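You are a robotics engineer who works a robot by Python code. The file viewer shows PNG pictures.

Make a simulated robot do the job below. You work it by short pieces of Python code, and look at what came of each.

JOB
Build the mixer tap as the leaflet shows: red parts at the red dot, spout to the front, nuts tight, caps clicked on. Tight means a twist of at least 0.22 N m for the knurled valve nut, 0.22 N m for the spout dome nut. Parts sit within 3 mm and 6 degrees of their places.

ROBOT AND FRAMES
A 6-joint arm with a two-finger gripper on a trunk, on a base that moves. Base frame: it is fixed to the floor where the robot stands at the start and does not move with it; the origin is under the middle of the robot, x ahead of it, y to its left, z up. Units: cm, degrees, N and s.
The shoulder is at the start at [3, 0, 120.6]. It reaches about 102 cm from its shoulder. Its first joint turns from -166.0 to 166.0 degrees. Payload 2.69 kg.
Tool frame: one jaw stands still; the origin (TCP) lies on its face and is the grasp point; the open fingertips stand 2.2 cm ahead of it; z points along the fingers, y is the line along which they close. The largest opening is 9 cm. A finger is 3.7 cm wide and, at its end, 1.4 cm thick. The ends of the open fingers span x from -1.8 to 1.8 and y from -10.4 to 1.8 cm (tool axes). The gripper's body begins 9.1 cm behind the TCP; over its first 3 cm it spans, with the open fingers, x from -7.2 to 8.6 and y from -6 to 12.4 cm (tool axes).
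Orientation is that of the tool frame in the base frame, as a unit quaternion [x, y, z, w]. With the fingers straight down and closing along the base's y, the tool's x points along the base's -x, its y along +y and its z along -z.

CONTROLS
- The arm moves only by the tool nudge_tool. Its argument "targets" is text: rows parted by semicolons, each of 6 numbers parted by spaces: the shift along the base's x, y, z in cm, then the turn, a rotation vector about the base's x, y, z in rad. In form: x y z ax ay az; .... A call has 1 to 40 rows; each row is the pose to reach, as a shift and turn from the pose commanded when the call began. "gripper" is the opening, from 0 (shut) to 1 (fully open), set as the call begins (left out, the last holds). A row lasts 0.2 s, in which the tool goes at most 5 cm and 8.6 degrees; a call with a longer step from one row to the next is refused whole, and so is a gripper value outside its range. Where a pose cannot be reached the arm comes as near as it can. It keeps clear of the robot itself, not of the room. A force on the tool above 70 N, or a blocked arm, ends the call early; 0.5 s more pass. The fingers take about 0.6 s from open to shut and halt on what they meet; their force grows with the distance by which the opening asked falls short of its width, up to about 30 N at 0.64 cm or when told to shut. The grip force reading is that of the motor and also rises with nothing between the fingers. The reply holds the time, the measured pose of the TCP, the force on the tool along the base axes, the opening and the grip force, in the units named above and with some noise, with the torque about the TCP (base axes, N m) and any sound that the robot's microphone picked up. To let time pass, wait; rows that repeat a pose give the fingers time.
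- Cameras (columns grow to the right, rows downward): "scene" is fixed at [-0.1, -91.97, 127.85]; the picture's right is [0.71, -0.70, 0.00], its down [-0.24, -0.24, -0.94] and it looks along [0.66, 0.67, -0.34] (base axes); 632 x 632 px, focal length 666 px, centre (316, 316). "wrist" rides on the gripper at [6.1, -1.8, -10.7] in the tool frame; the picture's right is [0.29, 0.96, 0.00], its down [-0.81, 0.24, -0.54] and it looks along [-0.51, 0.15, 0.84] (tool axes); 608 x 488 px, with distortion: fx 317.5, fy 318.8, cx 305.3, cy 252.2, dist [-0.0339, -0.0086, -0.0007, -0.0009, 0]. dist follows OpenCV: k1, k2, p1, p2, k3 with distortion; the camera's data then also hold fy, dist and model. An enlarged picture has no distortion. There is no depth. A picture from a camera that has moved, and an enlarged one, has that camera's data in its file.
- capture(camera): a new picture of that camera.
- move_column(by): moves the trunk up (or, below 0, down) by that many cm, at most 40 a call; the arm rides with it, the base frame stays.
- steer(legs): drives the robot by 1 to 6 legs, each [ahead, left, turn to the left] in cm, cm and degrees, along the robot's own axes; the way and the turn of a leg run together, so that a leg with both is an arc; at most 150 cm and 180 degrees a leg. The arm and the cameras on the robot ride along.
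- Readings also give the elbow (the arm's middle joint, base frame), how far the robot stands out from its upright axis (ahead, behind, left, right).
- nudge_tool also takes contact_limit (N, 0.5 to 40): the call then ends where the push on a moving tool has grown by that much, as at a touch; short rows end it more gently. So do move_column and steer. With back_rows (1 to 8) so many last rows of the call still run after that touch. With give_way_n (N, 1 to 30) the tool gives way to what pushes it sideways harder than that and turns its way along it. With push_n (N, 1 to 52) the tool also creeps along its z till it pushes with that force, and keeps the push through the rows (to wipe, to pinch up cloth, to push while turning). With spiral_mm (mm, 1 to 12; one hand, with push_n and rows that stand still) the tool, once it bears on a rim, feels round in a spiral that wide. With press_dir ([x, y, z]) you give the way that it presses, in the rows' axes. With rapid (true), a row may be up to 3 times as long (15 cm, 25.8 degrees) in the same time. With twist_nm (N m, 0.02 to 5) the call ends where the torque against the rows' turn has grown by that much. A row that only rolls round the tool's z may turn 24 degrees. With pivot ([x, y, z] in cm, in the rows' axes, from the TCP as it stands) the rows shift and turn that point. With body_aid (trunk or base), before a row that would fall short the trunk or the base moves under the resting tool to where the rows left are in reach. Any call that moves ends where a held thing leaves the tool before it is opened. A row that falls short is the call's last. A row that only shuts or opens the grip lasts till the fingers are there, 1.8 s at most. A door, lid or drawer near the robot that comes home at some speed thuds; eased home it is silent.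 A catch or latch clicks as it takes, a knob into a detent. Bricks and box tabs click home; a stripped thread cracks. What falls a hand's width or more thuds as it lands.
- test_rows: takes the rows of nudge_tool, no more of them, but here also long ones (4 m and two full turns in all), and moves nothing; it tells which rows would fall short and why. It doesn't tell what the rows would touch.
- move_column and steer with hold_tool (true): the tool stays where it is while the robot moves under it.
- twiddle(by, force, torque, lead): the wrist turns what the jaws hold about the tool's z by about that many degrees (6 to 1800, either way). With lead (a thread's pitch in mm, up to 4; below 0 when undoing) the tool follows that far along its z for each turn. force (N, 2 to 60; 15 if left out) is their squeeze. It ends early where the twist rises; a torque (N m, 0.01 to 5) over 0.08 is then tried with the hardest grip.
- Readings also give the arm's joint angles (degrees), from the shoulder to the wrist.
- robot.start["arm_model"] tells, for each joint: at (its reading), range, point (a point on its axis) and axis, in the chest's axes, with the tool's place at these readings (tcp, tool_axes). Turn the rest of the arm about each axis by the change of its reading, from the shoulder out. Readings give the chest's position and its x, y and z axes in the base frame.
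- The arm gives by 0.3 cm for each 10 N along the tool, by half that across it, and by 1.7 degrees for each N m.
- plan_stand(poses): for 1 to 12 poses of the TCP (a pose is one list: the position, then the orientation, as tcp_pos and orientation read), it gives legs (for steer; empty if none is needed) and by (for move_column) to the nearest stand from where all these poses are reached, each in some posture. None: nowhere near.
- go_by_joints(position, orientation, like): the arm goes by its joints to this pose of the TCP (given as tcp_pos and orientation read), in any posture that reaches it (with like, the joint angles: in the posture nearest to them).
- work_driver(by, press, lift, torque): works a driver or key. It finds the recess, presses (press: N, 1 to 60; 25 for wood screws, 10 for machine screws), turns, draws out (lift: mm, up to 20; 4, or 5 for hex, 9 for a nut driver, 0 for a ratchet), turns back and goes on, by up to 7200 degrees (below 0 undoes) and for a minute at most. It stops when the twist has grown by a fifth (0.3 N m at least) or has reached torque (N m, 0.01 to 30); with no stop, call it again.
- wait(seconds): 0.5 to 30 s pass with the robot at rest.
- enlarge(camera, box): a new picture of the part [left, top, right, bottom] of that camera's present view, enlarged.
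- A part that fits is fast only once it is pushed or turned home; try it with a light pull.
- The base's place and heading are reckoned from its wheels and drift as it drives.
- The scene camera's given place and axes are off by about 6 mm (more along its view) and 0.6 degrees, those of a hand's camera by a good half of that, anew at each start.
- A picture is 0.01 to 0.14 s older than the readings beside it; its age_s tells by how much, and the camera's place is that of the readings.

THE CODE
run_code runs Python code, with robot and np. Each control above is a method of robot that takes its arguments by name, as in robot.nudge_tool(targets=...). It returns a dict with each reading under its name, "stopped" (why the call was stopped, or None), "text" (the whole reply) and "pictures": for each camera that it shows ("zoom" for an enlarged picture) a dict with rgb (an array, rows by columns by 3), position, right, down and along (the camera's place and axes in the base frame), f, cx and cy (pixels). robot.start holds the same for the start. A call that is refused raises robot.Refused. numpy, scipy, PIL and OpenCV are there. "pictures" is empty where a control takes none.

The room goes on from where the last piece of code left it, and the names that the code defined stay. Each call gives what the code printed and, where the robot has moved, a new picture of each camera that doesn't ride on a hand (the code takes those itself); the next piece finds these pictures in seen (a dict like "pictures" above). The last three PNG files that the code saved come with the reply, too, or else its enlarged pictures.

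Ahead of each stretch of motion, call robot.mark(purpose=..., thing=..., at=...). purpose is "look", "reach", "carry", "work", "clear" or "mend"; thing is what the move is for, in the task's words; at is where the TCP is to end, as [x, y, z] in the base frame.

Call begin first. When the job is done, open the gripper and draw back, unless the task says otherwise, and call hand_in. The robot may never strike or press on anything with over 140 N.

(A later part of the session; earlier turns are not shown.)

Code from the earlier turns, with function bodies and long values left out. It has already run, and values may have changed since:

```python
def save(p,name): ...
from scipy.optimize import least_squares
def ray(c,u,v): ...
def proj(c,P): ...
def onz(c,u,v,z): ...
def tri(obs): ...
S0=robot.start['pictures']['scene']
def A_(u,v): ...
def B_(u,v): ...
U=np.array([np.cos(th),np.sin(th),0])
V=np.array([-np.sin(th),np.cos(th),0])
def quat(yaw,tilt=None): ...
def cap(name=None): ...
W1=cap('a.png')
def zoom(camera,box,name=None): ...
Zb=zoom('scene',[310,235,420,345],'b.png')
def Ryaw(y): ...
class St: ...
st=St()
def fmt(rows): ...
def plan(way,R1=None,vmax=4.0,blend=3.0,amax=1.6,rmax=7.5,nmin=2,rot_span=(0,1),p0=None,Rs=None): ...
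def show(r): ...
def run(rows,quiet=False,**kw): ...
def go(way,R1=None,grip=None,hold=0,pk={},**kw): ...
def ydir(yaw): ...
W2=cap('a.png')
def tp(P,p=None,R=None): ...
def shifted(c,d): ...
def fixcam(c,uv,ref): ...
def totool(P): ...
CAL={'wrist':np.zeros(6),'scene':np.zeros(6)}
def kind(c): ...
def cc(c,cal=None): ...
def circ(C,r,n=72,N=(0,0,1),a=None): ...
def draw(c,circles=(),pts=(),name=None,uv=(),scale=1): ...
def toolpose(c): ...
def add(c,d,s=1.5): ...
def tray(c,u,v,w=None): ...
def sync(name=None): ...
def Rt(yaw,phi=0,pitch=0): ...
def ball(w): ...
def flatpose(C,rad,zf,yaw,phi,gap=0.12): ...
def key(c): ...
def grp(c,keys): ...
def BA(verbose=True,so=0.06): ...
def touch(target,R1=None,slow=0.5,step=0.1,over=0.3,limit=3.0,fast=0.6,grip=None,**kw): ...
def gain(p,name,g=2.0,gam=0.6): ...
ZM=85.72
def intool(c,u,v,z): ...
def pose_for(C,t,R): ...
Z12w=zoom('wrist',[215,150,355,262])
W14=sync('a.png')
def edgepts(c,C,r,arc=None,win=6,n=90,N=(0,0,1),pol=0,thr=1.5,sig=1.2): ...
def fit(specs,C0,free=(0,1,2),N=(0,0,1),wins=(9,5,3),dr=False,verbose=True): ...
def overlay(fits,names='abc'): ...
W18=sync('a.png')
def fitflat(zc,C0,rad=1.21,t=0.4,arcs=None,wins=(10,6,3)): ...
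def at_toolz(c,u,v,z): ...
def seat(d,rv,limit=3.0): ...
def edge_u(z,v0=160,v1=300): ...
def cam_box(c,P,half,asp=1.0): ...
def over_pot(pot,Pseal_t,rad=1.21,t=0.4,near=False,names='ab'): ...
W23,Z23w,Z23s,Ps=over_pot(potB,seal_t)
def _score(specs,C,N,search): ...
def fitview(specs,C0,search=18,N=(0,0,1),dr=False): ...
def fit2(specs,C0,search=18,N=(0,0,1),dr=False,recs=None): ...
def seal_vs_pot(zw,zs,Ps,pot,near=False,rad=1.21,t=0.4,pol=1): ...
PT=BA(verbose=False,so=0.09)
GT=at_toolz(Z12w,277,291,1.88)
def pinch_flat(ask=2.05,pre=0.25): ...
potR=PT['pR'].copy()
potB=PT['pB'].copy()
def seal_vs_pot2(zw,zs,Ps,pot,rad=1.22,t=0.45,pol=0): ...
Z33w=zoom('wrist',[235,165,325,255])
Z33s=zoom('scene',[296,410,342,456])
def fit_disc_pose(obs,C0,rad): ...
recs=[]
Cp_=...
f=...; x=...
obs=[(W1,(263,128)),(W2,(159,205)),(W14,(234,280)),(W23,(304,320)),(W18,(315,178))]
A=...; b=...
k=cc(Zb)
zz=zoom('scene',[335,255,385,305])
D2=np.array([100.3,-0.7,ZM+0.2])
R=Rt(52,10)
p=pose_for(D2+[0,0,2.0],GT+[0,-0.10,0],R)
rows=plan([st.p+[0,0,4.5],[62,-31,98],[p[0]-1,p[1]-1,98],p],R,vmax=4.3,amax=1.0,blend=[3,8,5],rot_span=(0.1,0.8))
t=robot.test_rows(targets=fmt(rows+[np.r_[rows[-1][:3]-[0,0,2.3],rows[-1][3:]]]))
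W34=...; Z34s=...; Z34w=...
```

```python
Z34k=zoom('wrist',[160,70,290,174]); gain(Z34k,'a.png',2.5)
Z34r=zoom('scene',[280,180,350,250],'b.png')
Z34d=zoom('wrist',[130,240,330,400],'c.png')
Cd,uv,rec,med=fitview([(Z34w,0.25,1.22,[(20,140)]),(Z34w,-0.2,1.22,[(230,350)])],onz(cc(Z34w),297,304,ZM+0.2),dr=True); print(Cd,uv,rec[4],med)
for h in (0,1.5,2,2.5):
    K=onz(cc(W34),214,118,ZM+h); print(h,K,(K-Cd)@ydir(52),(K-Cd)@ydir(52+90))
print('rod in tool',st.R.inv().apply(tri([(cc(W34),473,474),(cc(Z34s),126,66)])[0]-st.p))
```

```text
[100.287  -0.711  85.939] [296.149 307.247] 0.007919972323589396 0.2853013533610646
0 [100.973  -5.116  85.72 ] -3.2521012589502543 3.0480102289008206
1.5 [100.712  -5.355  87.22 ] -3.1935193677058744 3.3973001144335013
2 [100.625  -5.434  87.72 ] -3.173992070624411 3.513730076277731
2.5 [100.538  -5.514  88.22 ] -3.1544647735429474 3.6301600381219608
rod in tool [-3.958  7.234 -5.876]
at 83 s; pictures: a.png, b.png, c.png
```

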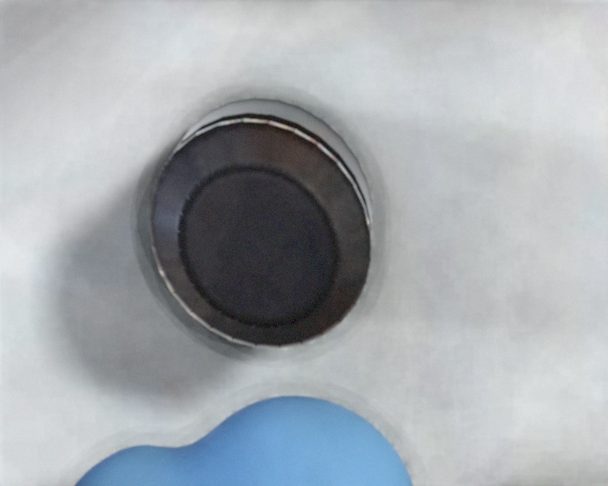

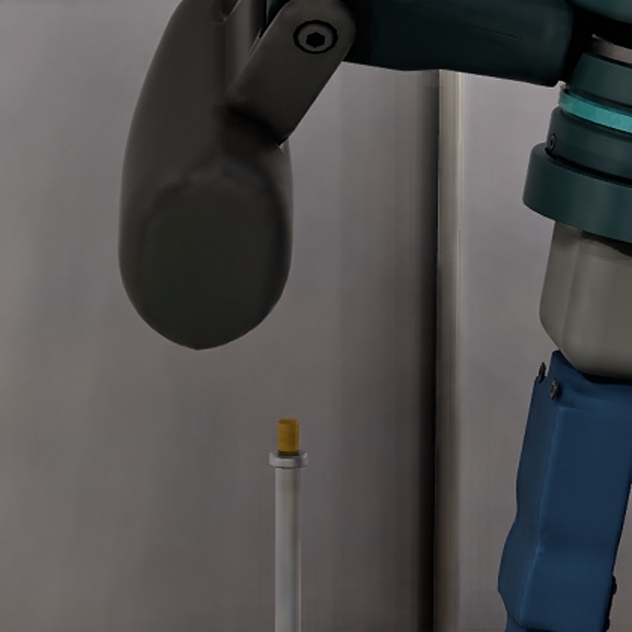

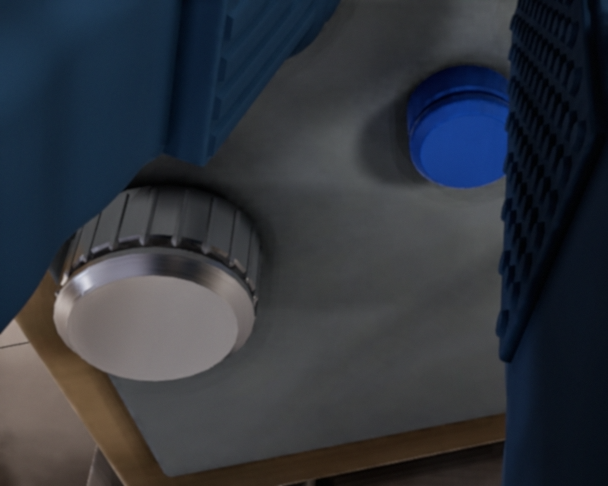

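```python
KNOB=onz(cc(Z34k),257,247,ZM+2.2); print(KNOB)
add(Z34d,{'dome':(153,328),'bcap':(467,148)},2); add(Zb,{'dome':(262,149),'bcap':(151,200)},1.5); add(W34,{'rodtip':(473,474),'g2':(517.5,187),'n1':(555,305.5),'gl':(483,284)},0.8)
GT2=GT+[0.33,0,0]
p=pose_for(Cd,GT2+[0,-0.10,0],R); d=p-st.p; rv=(R*st.R.inv()).as_rotvec(); print(d,np.degrees(rv))
def seat(d,rv,limit=3.0):
    n=max(1,int(np.ceil((-d[2]-0.2)/0.4)))
    zs=np.r_[np.arange(1,n+1)/n*(d[2]+0.2),d[2]+0.1-np.arange(0,0.7,0.1)]
    return run([np.r_[d[:2]*min(1,(i+1)/min(2,n)),z,rv] for i,z in enumerate(zs)],contact_limit=limit)
r=seat(d,rv)
W35=sync(); Z35w=zoom('wrist',[215,150,355,262]); gain(Z35w,'a.png',1.3); print(st.p)
Cd2,uv,rec,med=fitview([(Z35w,0.25,1.22,[(30,140)]),(Z35w,-0.2,1.22,[(230,350)])],Cd); print(uv,at_toolz(Z35w,*uv,1.88)-GT)
```

```text
[100.66   -5.348  87.92 ]
[ 0.283  0.4   -1.888] [ 0.146  0.199 -0.305]
clock=86.0 tcp_pos=[99.66, 0.29, 88.05] orientation=[-0.435, 0.896, 0.081, -0.038] ft_force=[1.0, -0.3, 0.8] moment=[-0.01, -0.05, 0.03] opening=2.51 grasp_force=0.0 | stopped: stopped in row 10: the force on the tool changed by as much as was asked; the commanded pose now lies on the row's line, as far along as the tool got
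   > joints allow a turn about the tool's z of: [230.0, -110.0]
   > stopped in row 10: the force on the tool changed by as much as was asked; the commanded pose now lies on the row's line, as far along as the tool got
   cmd [99.66  0.29 88.05]
[99.622  0.199 87.979]
[272.004 259.082] [ 0.33  -0.132  0.   ]
at 86 s; pictures: scene, a.png
```

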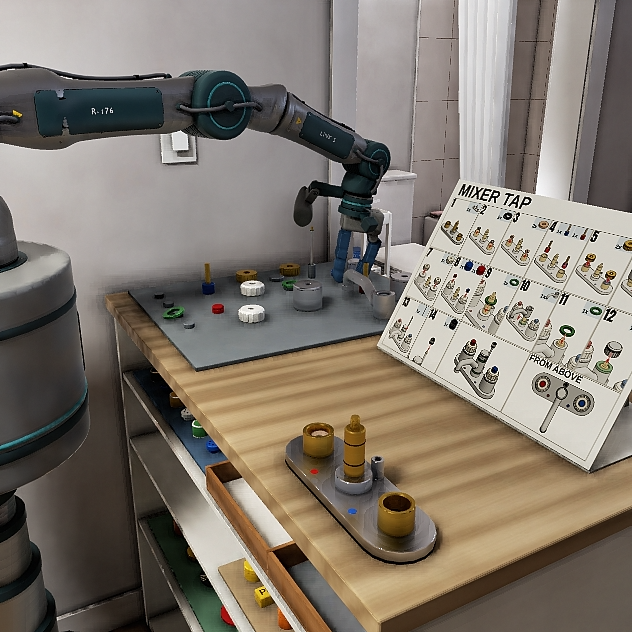

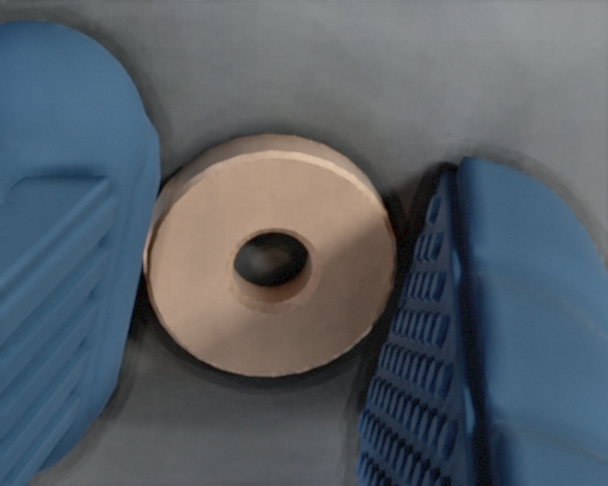

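```python
r,Z36w,e=pinch_flat(pre=0.3); gain(Z36w,'c.png',1.3)
if r['grasp_force']>6 and e<183.5:
    R=Rt(37,10); p=pose_for(potB+[0,0,2.6],GT2,R)
    robot.mark(purpose='carry',thing='second tan disc',at=[float(p[0]),float(p[1]),91.1])
    rows=plan([st.p+[0,0,9.3],[66,-28,96],p+[9,-2.5,0.3],p],R,vmax=3.4,amax=0.4,blend=[3.5,10,7],rot_span=(0.3,0.85)); print(len(rows))
    r=run(rows)
    W37,Z37w,Z37s,Ps=over_pot(potB,GT2)
    Cs,Cp_,d=seal_vs_pot(Z37w,Z37s,Ps,potB,rad=1.22,t=0.45,pol=0)
```

```text
clock=86.5 tcp_pos=[99.69, 0.32, 88.04] orientation=[-0.435, 0.896, 0.08, -0.037] ft_force=[-2.0, -0.6, 4.4] moment=[-0.12, 0.0, -0.06] opening=2.44 grasp_force=0.0 | stopped: None
   > joints allow a turn about the tool's z of: [230.0, -110.0]
   cmd [99.622  0.199 87.679]
clock=87.2 tcp_pos=[99.71, 0.35, 88.0] orientation=[-0.434, 0.897, 0.079, -0.038] ft_force=[-0.6, -2.0, 4.5] moment=[-0.02, 0.02, 0.0] opening=2.24 grasp_force=5.8 | stopped: None
   > mean force: [-1.34, -1.24, 4.59]
   > joints allow a turn about the tool's z of: [230.0, -110.0]
   cmd [99.622  0.199 87.679]
jaw edge 181.49215251975642
at 87 s; pictures: scene, c.png
```

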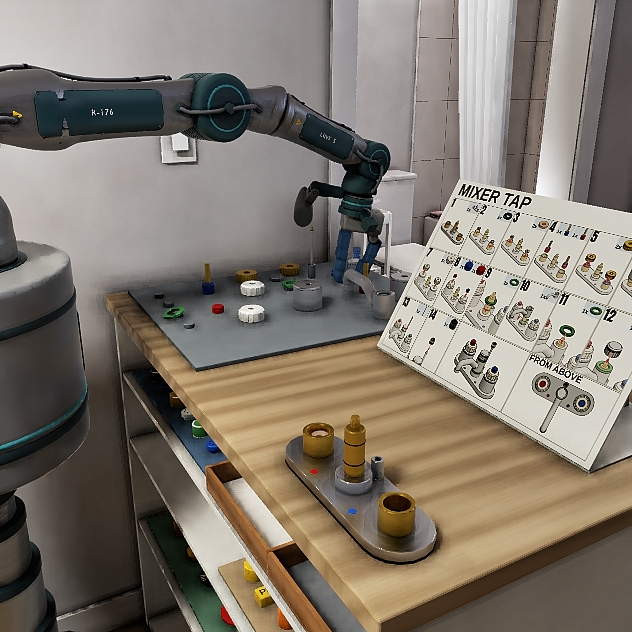

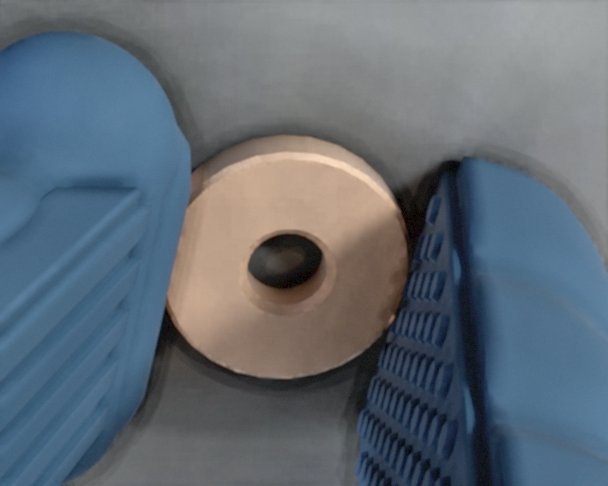

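```python
R=Rt(37,10); p=pose_for(potB+[0,0,2.6],GT2,R)
robot.mark(purpose='carry',thing='second tan disc',at=[float(p[0]),float(p[1]),91.1])
rows=plan([st.p+[0,0,9.6],[66,-28,96.5],p+[9,-2.5,0.3],p],R,vmax=3.4,amax=0.4,blend=[3.5,10,7],rot_span=(0.3,0.85)); print(len(rows))
r=run(rows)
W37,Z37w,Z37s,Ps=over_pot(potB,GT2)
Cs,Cp_,d=seal_vs_pot(Z37w,Z37s,Ps,potB,rad=1.22,t=0.45,pol=0)
```

```text
37
clock=95.7 tcp_pos=[42.87, -58.82, 93.59] orientation=[-0.315, 0.945, 0.083, -0.028] ft_force=[0.6, -0.1, -0.5] moment=[0.04, 0.0, -0.04] opening=2.24 grasp_force=5.8 | stopped: None
   > joints allow a turn about the tool's z of: [280.0, -60.0]
   cmd [ 42.812 -58.916  93.474]
fit2 [ 43.34  -59.724  91.38 ] miss 0.032 [([323.3, 224.7], 0.3, 0.0), ([327.8, 303.1], 0.77, 0.0)]
fit2 [ 43.226 -59.732  88.746] miss 0.018 [([307.4, 415.0], 0.25, 0.0), ([313.0, 206.0], 0.64, 0.0)]
pot-part [-0.114 -0.008 -2.634]
at 96 s; pictures: scene, a.png, b.png
```

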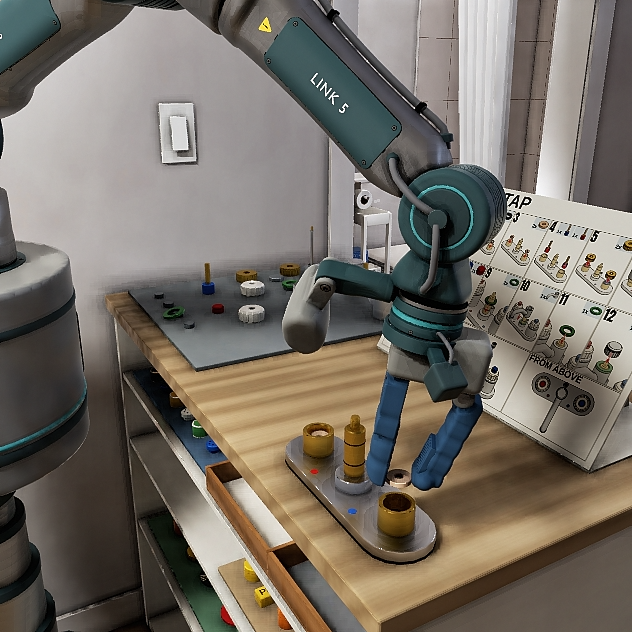

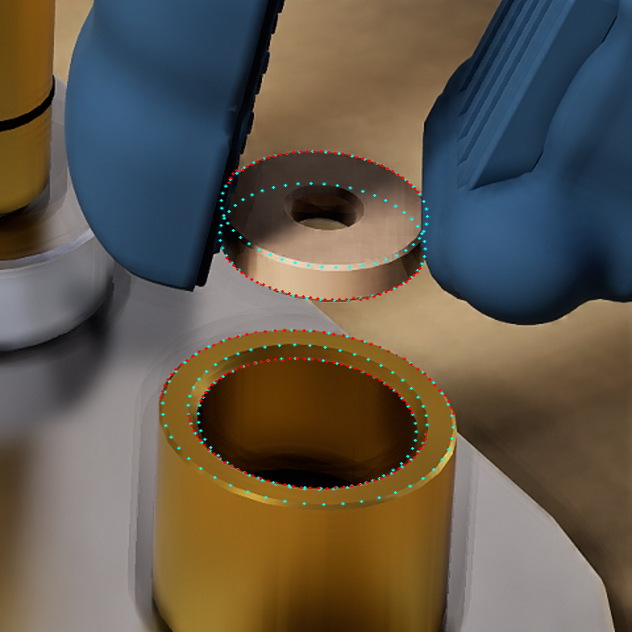

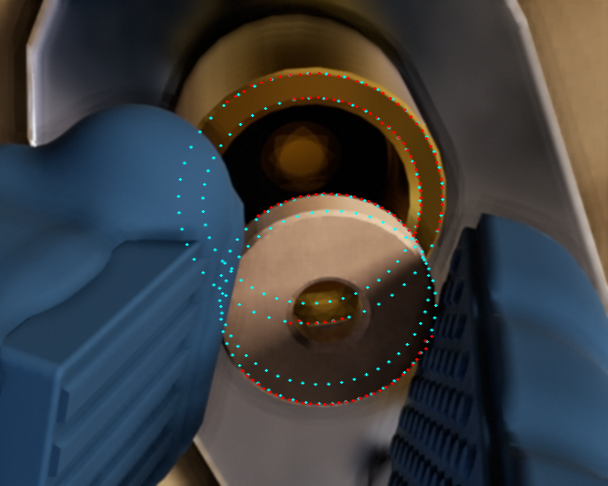

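```python
seal_tt=st.R.inv().apply(Cs-st.p)
dd=d+[0.07,0.04,0]
r=go([st.p+[dd[0],dd[1],-1.0],st.p+[dd[0],dd[1],d[2]+0.225+0.22]],pk=dict(vmax=0.8,amax=0.3,blend=0.5))
W38,Z38w,Z38s,Ps=over_pot(potB,seal_tt,near=True)
Cs,Cp_,d=seal_vs_pot2(Z38w,Z38s,Ps,potB)
```

```text
clock=97.2 tcp_pos=[42.91, -58.78, 91.42] orientation=[-0.315, 0.945, 0.083, -0.027] ft_force=[0.1, -0.2, -0.2] moment=[0.04, 0.01, -0.01] opening=2.24 grasp_force=5.2 | stopped: None
   > joints allow a turn about the tool's z of: [280.0, -60.0]
   cmd [ 42.956 -58.835  91.378]
fit2 [ 43.012 -59.931  89.36 ] miss 0.062 [([316.5, 286.7], 0.3, 0.0), ([308.9, 232.7], 1.71, 0.0)]
fit2 [ 43.011 -59.942  88.944] miss 0.05 [([315.9, 326.8], 0.36, 0.0), ([304.2, 211.8], 0.51, 0.0)]
pot-part [-0.001 -0.011 -0.417]
at 97 s; pictures: scene, a.png, b.png
```

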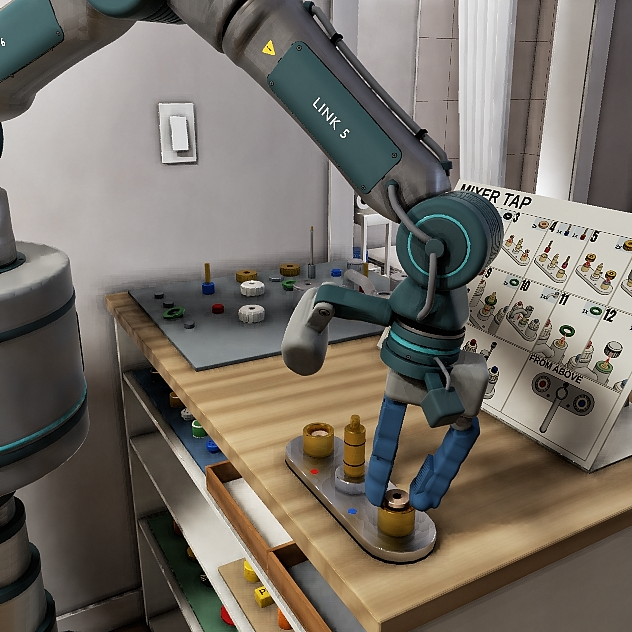

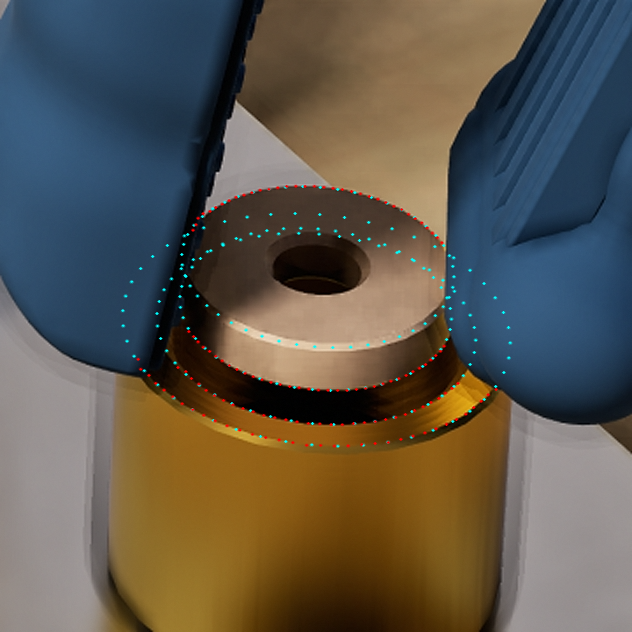

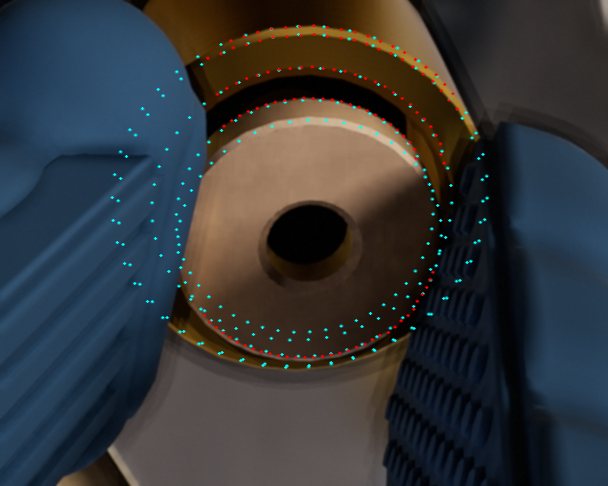

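```python
robot.mark(purpose='clear',thing='second tan disc',at=[float(x) for x in st.p])
r=run([[0,0,0,0,0,0]]*2,gripper=2.7/9)
W39=sync()
Z39w=zoom('wrist',[235,155,325,245]); gain(Z39w,'a.png',1.8)
Z39s=zoom('scene',[374,484,420,530]); gain(Z39s,'b.png',1.8)
Z39c=zoom('scene',[188,252,228,302],'c.png')
```

```text
clock=98.0 tcp_pos=[42.93, -58.77, 91.44] orientation=[-0.315, 0.945, 0.079, -0.027] ft_force=[-0.4, 0.3, 0.1] moment=[0.02, -0.02, 0.01] opening=2.72 grasp_force=0.0 | stopped: None
   > mean force: [0.12, -0.19, -0.02]
   > joints allow a turn about the tool's z of: [280.0, -60.0]
   cmd [ 42.74  -59.006  91.301]
at 98 s; pictures: scene, a.png, b.png, c.png
```

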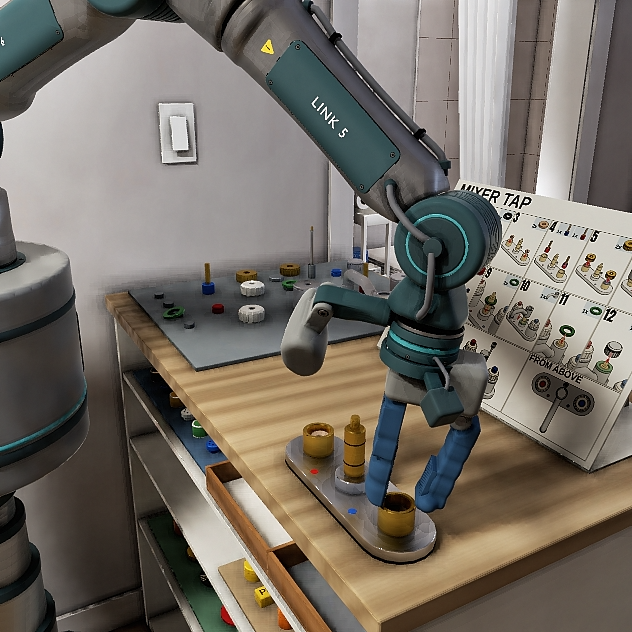

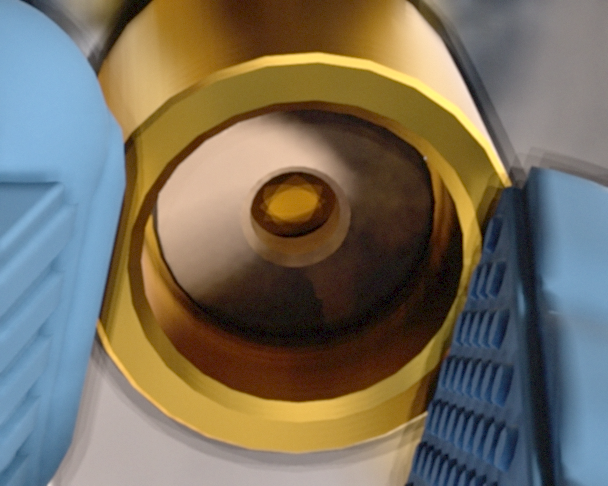

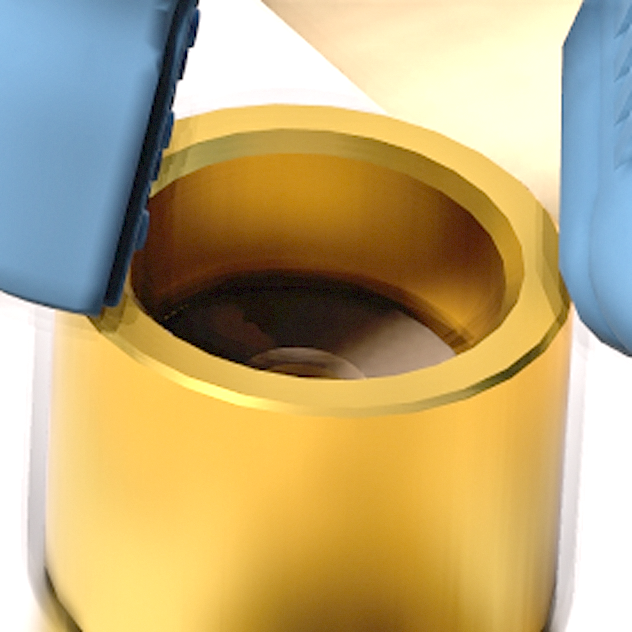

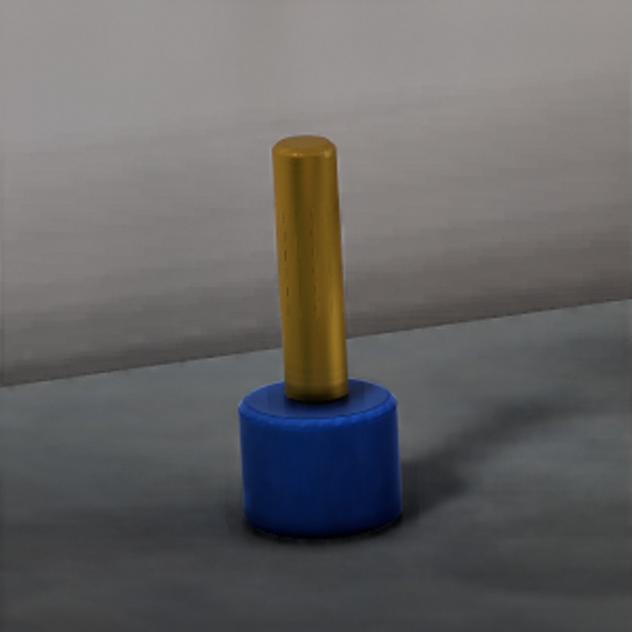

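```python
add(Z39c,{'bc':(305,146)},2)
PT=BA(verbose=False,so=0.09); print(CAL,{n:PT[n] for n in ('pR','pB','bc','dome','bcap','rodtip','n1','n2','g2')})
GT=at_toolz(Z12w,277,291,1.88); print(GT)
BC=np.array([PT['bc'][0],PT['bc'][1],ZM])
R=Rt(75); p=pose_for(BC+[0,0,5.2],[0,-1.35,2.2],R)
robot.mark(purpose='reach',thing='blue cartridge',at=[float(p[0]),float(p[1]),90.3])
r=go([st.p+[0.8,-0.3,4],[55,-56,98],p+[0,-1,6],p],R,grip=2.8,pk=dict(vmax=4.3,amax=1.0,blend=[3,7,3.5],rot_span=(0.1,0.75)))
W40=sync('c.png'); print(st.p,p)
Z40w=zoom('wrist',[190,130,390,290],'a.png'); Z40s=zoom('scene',[130,100,340,310],'b.png')
```

```text
{'wrist': array([-0.018, -0.05 , -0.023, -0.   , -0.004,  0.005]), 'scene': array([ 0.194,  0.683, -0.226,  0.001,  0.002, -0.002])} {'pR': array([ 47.54 , -44.817,  88.827]), 'pB': array([ 43.181, -59.783,  88.799]), 'bc': array([74.495, 13.43 , 91.848]), 'dome': array([108.872,   4.71 ,  87.55 ]), 'bcap': array([101.891,   4.   ,  86.987]), 'rodtip': array([96.934,  6.62 , 96.917]), 'n1': array([85.39 , 14.64 , 87.539]), 'n2': array([95.372, 11.896, 87.56 ]), 'g2': array([88.289,  3.689, 86.905])}
[-0.102 -1.259  1.88 ]
clock=104.3 tcp_pos=[73.29, 13.84, 93.28] orientation=[-0.611, 0.792, 0.0, -0.003] ft_force=[-0.5, -0.3, 0.3] moment=[-0.01, -0.01, 0.01] opening=2.72 grasp_force=0.1 | stopped: None
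   > joints allow a turn about the tool's z of: [230.0, -110.0]
   cmd [73.191 13.779 93.12 ]
[73.405 13.729 93.294] [73.191 13.779 93.12 ]
at 104 s; pictures: scene, c.png, a.png, b.png
```

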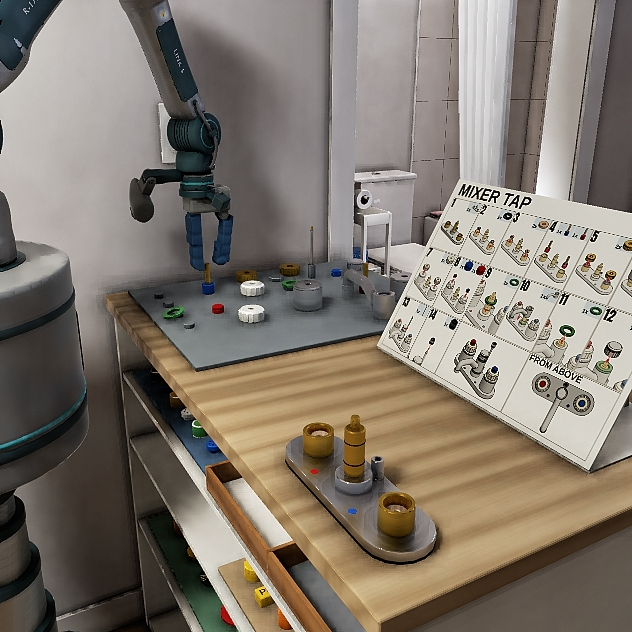

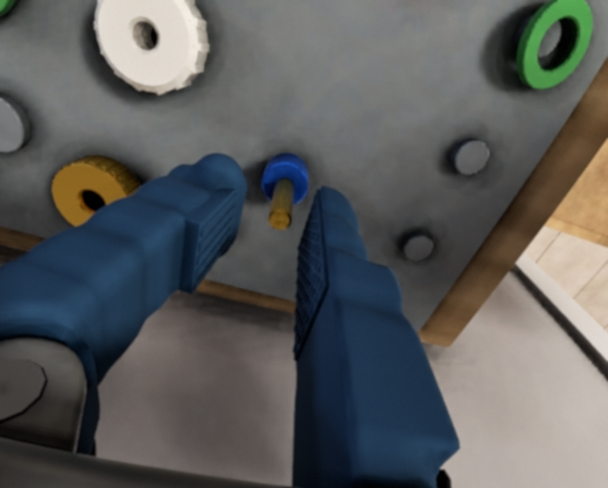

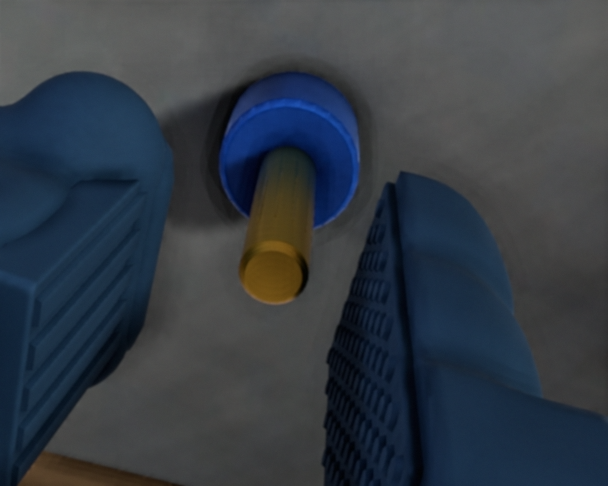

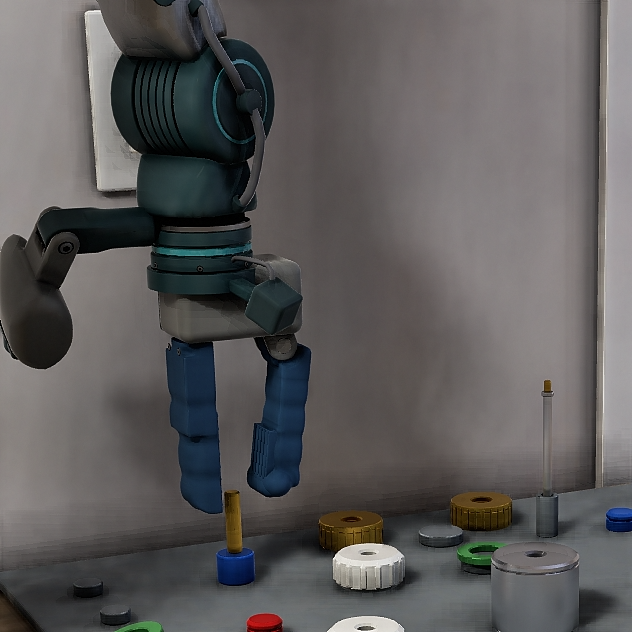

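```python
Z40g=zoom('wrist',[488,0,608,96],'b.png'); Z40gs=zoom('scene',[152,292,196,336],'c.png')
Cb,uv,rec1,med=fitview([(Z40w,2.0,1.22,[(130,50)])],BC,dr=True); print(Cb,rec1[4],med)
Ct,uv,rec2,med=fitview([(Z40w,6.05,0.5,[(0,180)])],BC,dr=True); print(Ct,rec2[4],med)
def axis_xy(c,uv,z): return onz(cc(c),*uv,z)
cb=onz(cc(Z40w),*proj(cc(Z40w),Cb+[0,0,2.0]),ZM+2.0); ct=onz(cc(Z40w),*proj(cc(Z40w),Ct+[0,0,6.05]),ZM+6.05); print(cb,ct)
overlay([rec1,rec2])
C=np.r_[(cb[:2]+ct[:2])/2,ZM]
p=pose_for(C+[0,0,2.35],[0,-0.6,2.2],R); print(p-st.p)
r=go([p+[0,0,1.0],p],R,pk=dict(vmax=1.2,amax=0.5,blend=0.8))
W41=sync(); Z41w=zoom('wrist',[215,150,375,330])
Cb2,uv,rec1,med=fitview([(Z41w,0,1.22,[(130,330)])],np.r_[C[:2],ZM+2.0],dr=True); print(st.R.inv().apply(onz(cc(Z41w),*uv,ZM+2.0)-st.p),rec1[4],med); overlay([rec1])
```

```text
[74.555 13.41  85.707] 0.02796489966639406 0.36960874717746217
[74.563 13.424 85.715] -0.005265929850442487 0.2867540604938496
[74.555 13.405 87.72 ] [74.562 13.421 91.77 ]
[ 0.574 -0.161 -3.024]
clock=105.6 tcp_pos=[73.99, 13.72, 90.11] orientation=[-0.608, 0.794, 0.002, 0.002] ft_force=[0.6, -0.2, 0.4] moment=[0.03, -0.01, 0.03] opening=2.72 grasp_force=0.1 | stopped: None
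   > joints allow a turn about the tool's z of: [230.0, -110.0]
   cmd [73.979 13.569 90.27 ]
[ 0.046 -0.572  2.399] -0.016262738957192487 0.9608219359895304
at 106 s; pictures: scene, b.png, c.png, a.png
```

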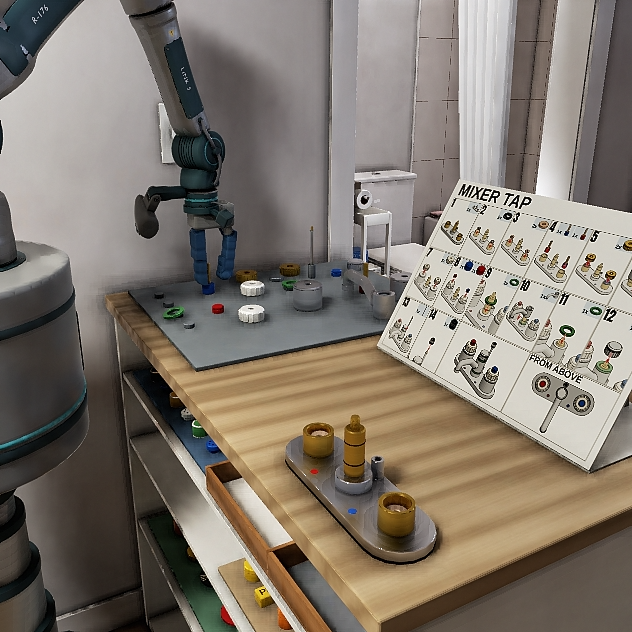

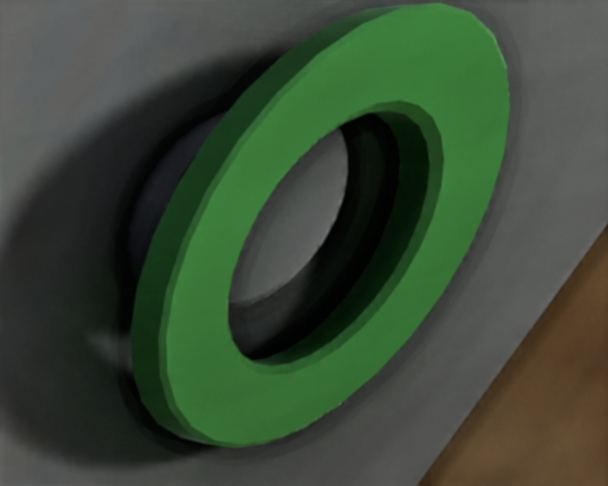

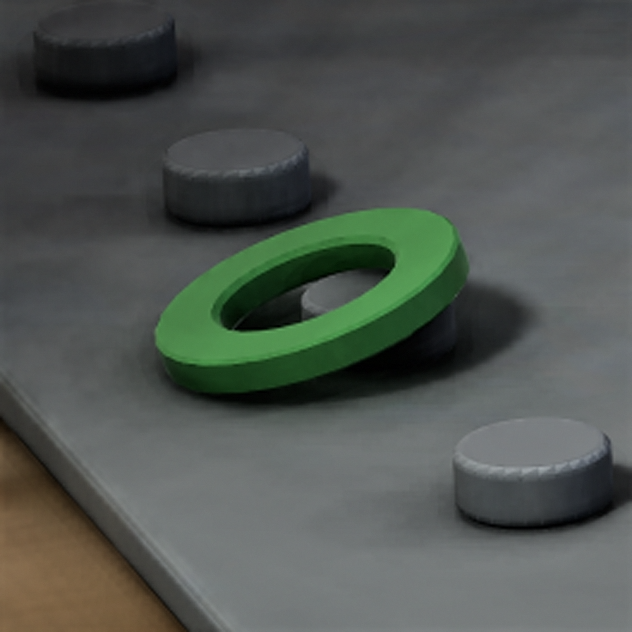

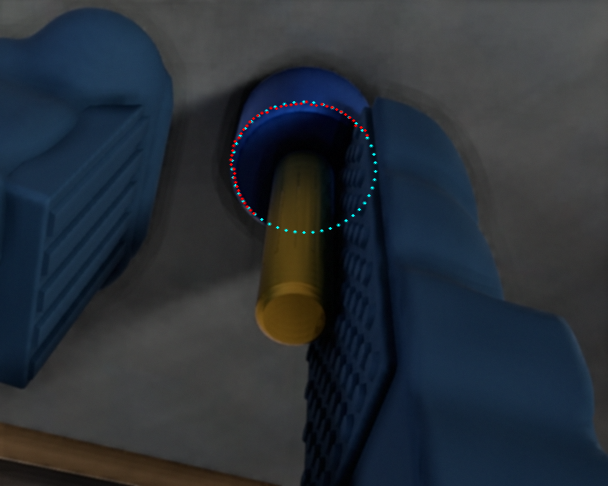

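```python
r=run([[0,0,0,0,0,0]]*3,gripper=0.4/9)
W42=cap(); Z42w=zoom('wrist',[215,150,375,330],'c.png')
Cb2,uv,rec1,med=fitview([(Z42w,0,1.24,[(200,330)])],np.r_[C[:2],ZM+2.0]); cart_t=intool(Z42w,*uv,ZM+2.0); print(cart_t)
cart_t=np.array([cart_t[0],-0.5,4.4])  # bottom centre
potR=PT['pR'].copy(); potB=PT['pB'].copy()
if r['grasp_force']>15 and r['opening']>0.7:
    R=Rt(37); p=pose_for(potB+[0,0,1.6],cart_t,R)
    robot.mark(purpose='carry',thing='blue cartridge',at=[float(p[0]),float(p[1]),92.1])
    r=go([st.p+[0,0,5.5],p+[10,-1,0.8],p],R,pk=dict(vmax=4.2,amax=0.9,blend=[3,8],rot_span=(0.2,0.9)))
    W43=sync(); Ps=st.p+st.R.apply(cart_t)
    Z43w=zoom('wrist',[225,110,375,260]); Z43s=zoom('scene',cam_box(S0,(Ps+potB)/2+[0,0,0.7],40))
    for z,n in ((Z43w,'a.png'),(Z43s,'b.png')): draw(z,[(Ps,1.24),(Ps+[0,0,2],1.24),(potB,1.745)],name=n)
```

```text
clock=106.8 tcp_pos=[73.94, 13.85, 90.06] orientation=[-0.608, 0.794, 0.002, 0.001] ft_force=[0.1, -0.2, -0.6] moment=[0.05, -0.01, 0.02] opening=0.84 grasp_force=20.5 | stopped: None
   > mean force: [-0.1, 0.09, 0.05]
   > joints allow a turn about the tool's z of: [230.0, -110.0]
   cmd [73.961 13.582 90.119]
[-0.089 -0.498  2.378]
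clock=113.0 tcp_pos=[42.53, -59.18, 95.02] orientation=[-0.319, 0.948, 0.003, 0.001] ft_force=[-0.3, 0.0, -0.1] moment=[0.01, 0.01, 0.0] opening=0.84 grasp_force=20.8 | stopped: None
   > joints allow a turn about the tool's z of: [280.0, -60.0]
   cmd [ 42.809 -59.437  94.799]
at 113 s; pictures: scene, c.png, a.png, b.png
```

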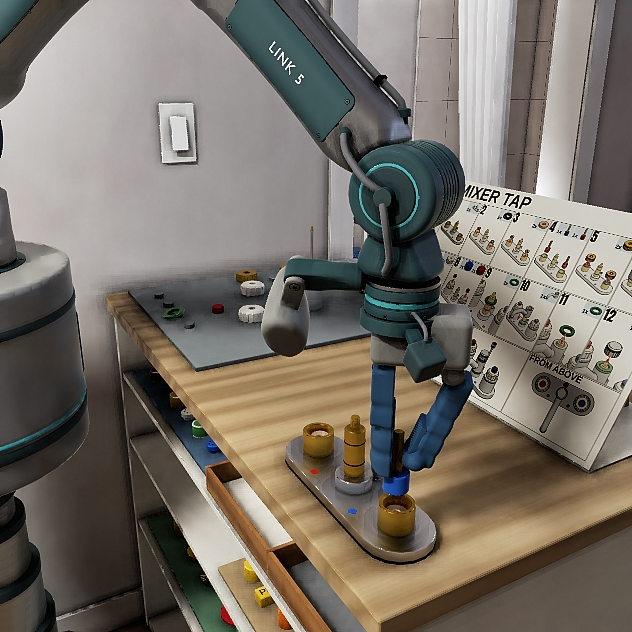

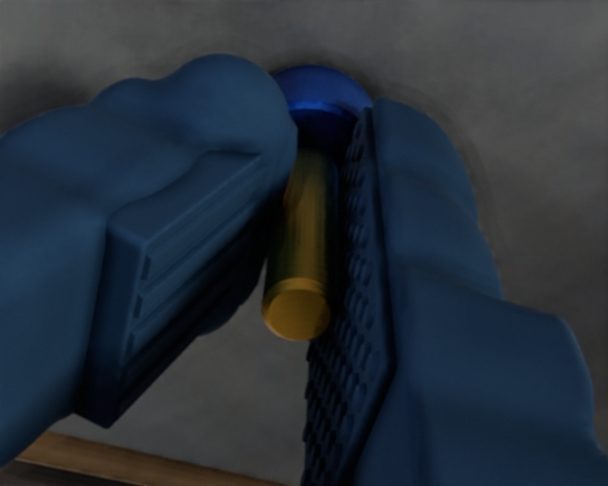

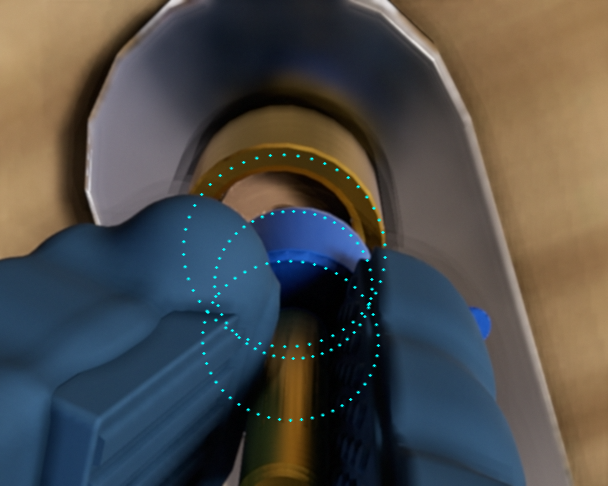

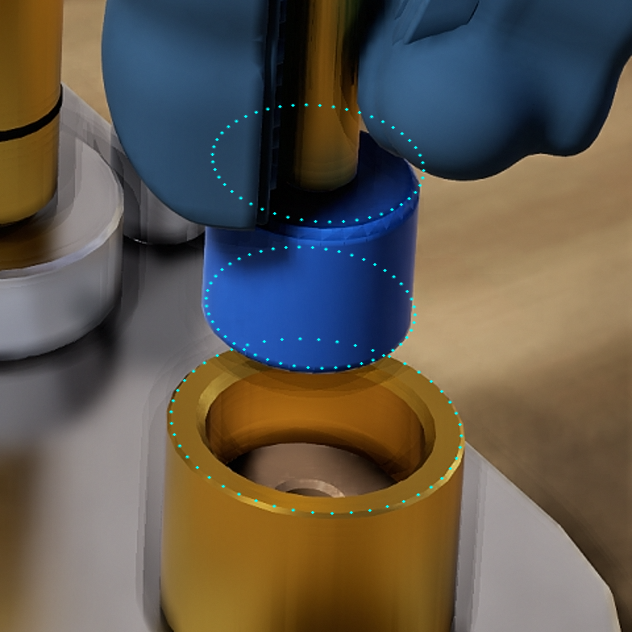

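```python
def cart_vs_pot(zw,zs,Ps,pot):
    recs=[]
    Cs=fit2([(zs,0.04,1.22,[(0,180)]),(zw,0.04,1.22,[(250,325)])],Ps,recs=recs)
    sp=[(zs,0,1.745,[(170,225),(320,10)]),(zs,0,1.435,[(0,180)]),(zs,-0.06,1.8,[(30,150)]),(zw,0,1.745,[(235,350)]),(zw,0,1.435,[(240,345)]),(zw,-0.06,1.80,[(240,350)])]
    Cp=fit2(sp,pot,recs=recs); overlay(recs); d=Cp-Cs; print('pot-part',d); return Cs,Cp,d
Cs,Cp_,d=cart_vs_pot(Z43w,Z43s,Ps,potB)
```

```text
fit2 [ 42.805 -59.833  90.559] miss 0.016 [([306.4, 314.6], 0.26, 0.0), ([298.9, 281.6], 0.29, 0.0)]
fit2 [ 43.137 -59.851  88.856] miss 0.072 [([315.2, 423.2], 0.77, 0.0), ([282.0, 251.9], 1.35, 0.0)]
pot-part [ 0.332 -0.018 -1.703]
at 113 s; pictures: a.png, b.png
```

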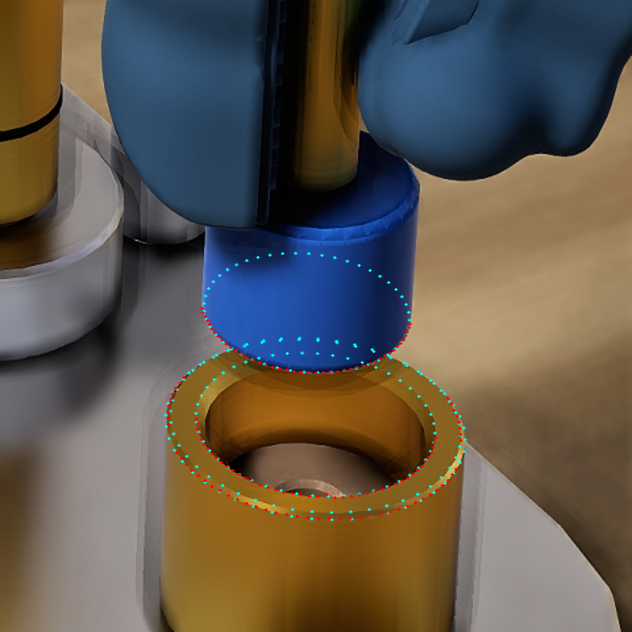

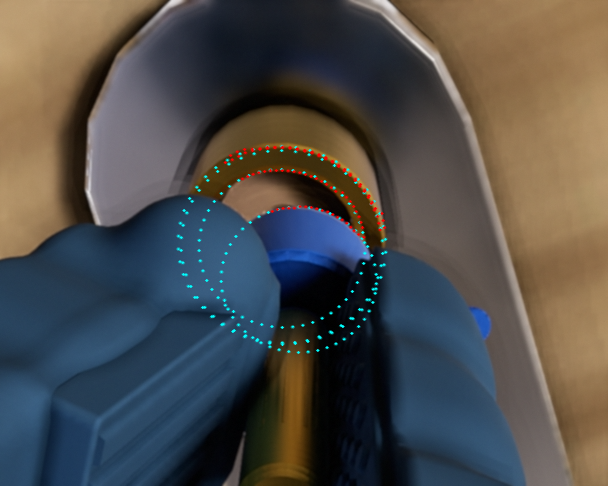

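```python
def insert(d,depth,limit=6,step=0.2,lat_rows=3,gap=0.3,over=0.3,rv=np.zeros(3),**kw):
    """d: vector from the part's end to the mouth; centre while coming to `gap` above it, then go in"""
    h=-d[2]-gap; n=max(lat_rows+1,int(np.ceil(h/0.45))); rows=[]
    for i in range(1,n+1):
        f=min(1,i/lat_rows); rows.append(np.r_[d[:2]*f,-h*i/n,rv*f])
    z=h
    while z<-d[2]+depth+over and len(rows)<40:
        z+=step; rows.append(np.r_[d[:2],-z,rv])
    z0=st.p[2]; zr=st.last['tcp_pos'][2]
    r=run(rows,contact_limit=limit,**kw); print('   went down',round(zr-r['tcp_pos'][2],2),'past the mouth',round(zr-r['tcp_pos'][2]+d[2],2)); return r
robot.mark(purpose='work',thing='blue cartridge',at=[float(st.p[0]+d[0]),float(st.p[1]+d[1]),92.1])
r=insert(d+[0.03,0.02,0],1.15,limit=8)
W44=sync(); Z44s=zoom('scene',[365,465,430,530],'a.png'); Z44w=zoom('wrist',[225,110,375,260],'b.png')
```

```text
clock=116.3 tcp_pos=[42.9, -59.37, 92.15] orientation=[-0.319, 0.948, 0.003, 0.0] ft_force=[-1.9, -0.3, 2.1] moment=[-0.07, 0.06, -0.03] opening=0.84 grasp_force=20.5 | stopped: stopped in row 13: the force on the tool changed by as much as was asked; the commanded pose now lies on the row's line, as far along as the tool got
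   > joints allow a turn about the tool's z of: [280.0, -60.0]
   > stopped in row 13: the force on the tool changed by as much as was asked; the commanded pose now lies on the row's line, as far along as the tool got
   cmd [ 42.9  -59.37  92.15]
   went down 2.87 past the mouth 1.17
at 116 s; pictures: scene, a.png, b.png
```

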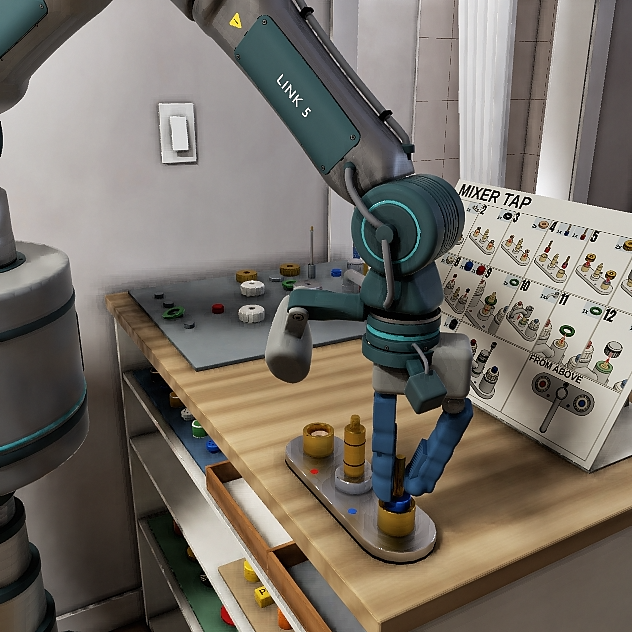

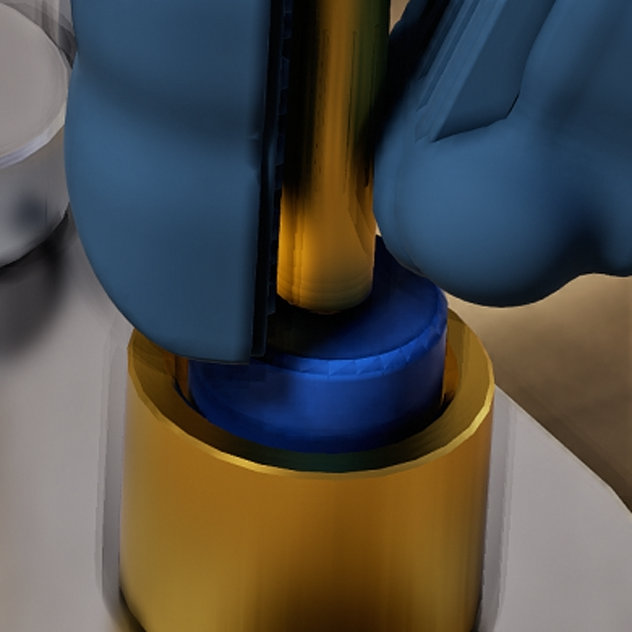

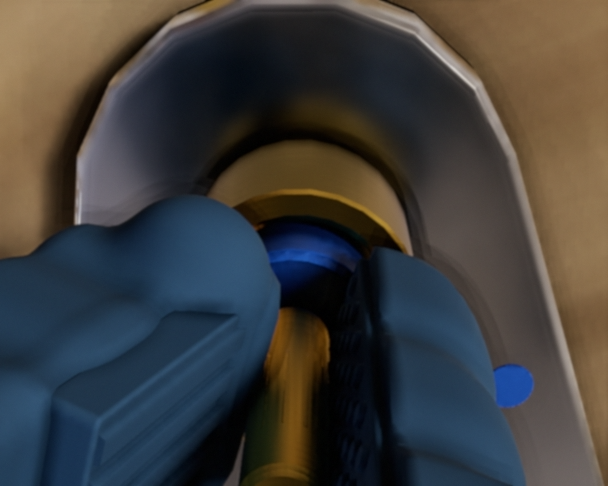

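```python
r=run([[0,0,-z,0,0,0] for z in (0.2,0.4,0.55,0.55)])
Z45s=zoom('scene',[365,465,430,530],'a.png')
```

```text
clock=117.2 tcp_pos=[42.91, -59.36, 92.13] orientation=[-0.317, 0.948, 0.001, 0.0] ft_force=[-2.6, 1.8, 13.4] moment=[0.02, 0.05, 0.03] opening=0.84 grasp_force=20.5 | stopped: None
   > joints allow a turn about the tool's z of: [280.0, -60.0]
   cmd [ 42.937 -59.595  91.655]
at 117 s; pictures: scene, a.png
```

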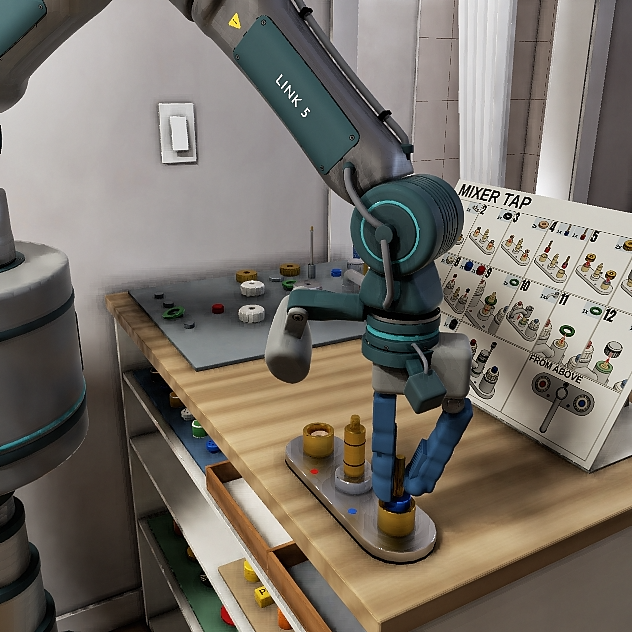

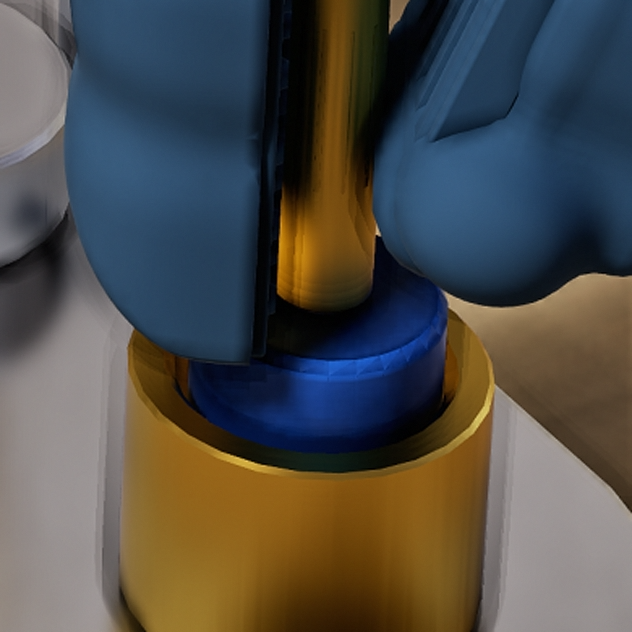

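```python
robot.mark(purpose='clear',thing='blue cartridge',at=[42.6,-59.2,97.5])
r=run([[0,0,0.3,0,0,0],[0,0,0.5,0,0,0]],quiet=True); print(r['ft_force'])
e=ydir(37)
r=run([[0,0,0,0,0,0],np.r_[e*0.3+[0,0,0.1],0,0,0],np.r_[e*0.5+[0,0,1.2],0,0,0],np.r_[e*0.5+[0,0,3.2],0,0,0],np.r_[e*0.5+[0,0,4.8],0,0,0]],gripper=2.5/9)
W46=sync(); Z46w=zoom('wrist',[225,100,385,260],'c.png'); Z46s=zoom('scene',[362,445,442,525],'b.png')
```

```text
[-1.7, -1.0, 1.9]
clock=119.4 tcp_pos=[42.7, -58.9, 96.96] orientation=[-0.317, 0.948, 0.002, -0.001] ft_force=[0.6, -1.3, 0.3] moment=[0.02, -0.02, 0.0] opening=2.45 grasp_force=0.1 | stopped: None
   > joints allow a turn about the tool's z of: [280.0, -60.0]
   cmd [ 42.636 -59.196  96.955]
at 119 s; pictures: scene, c.png, b.png
```

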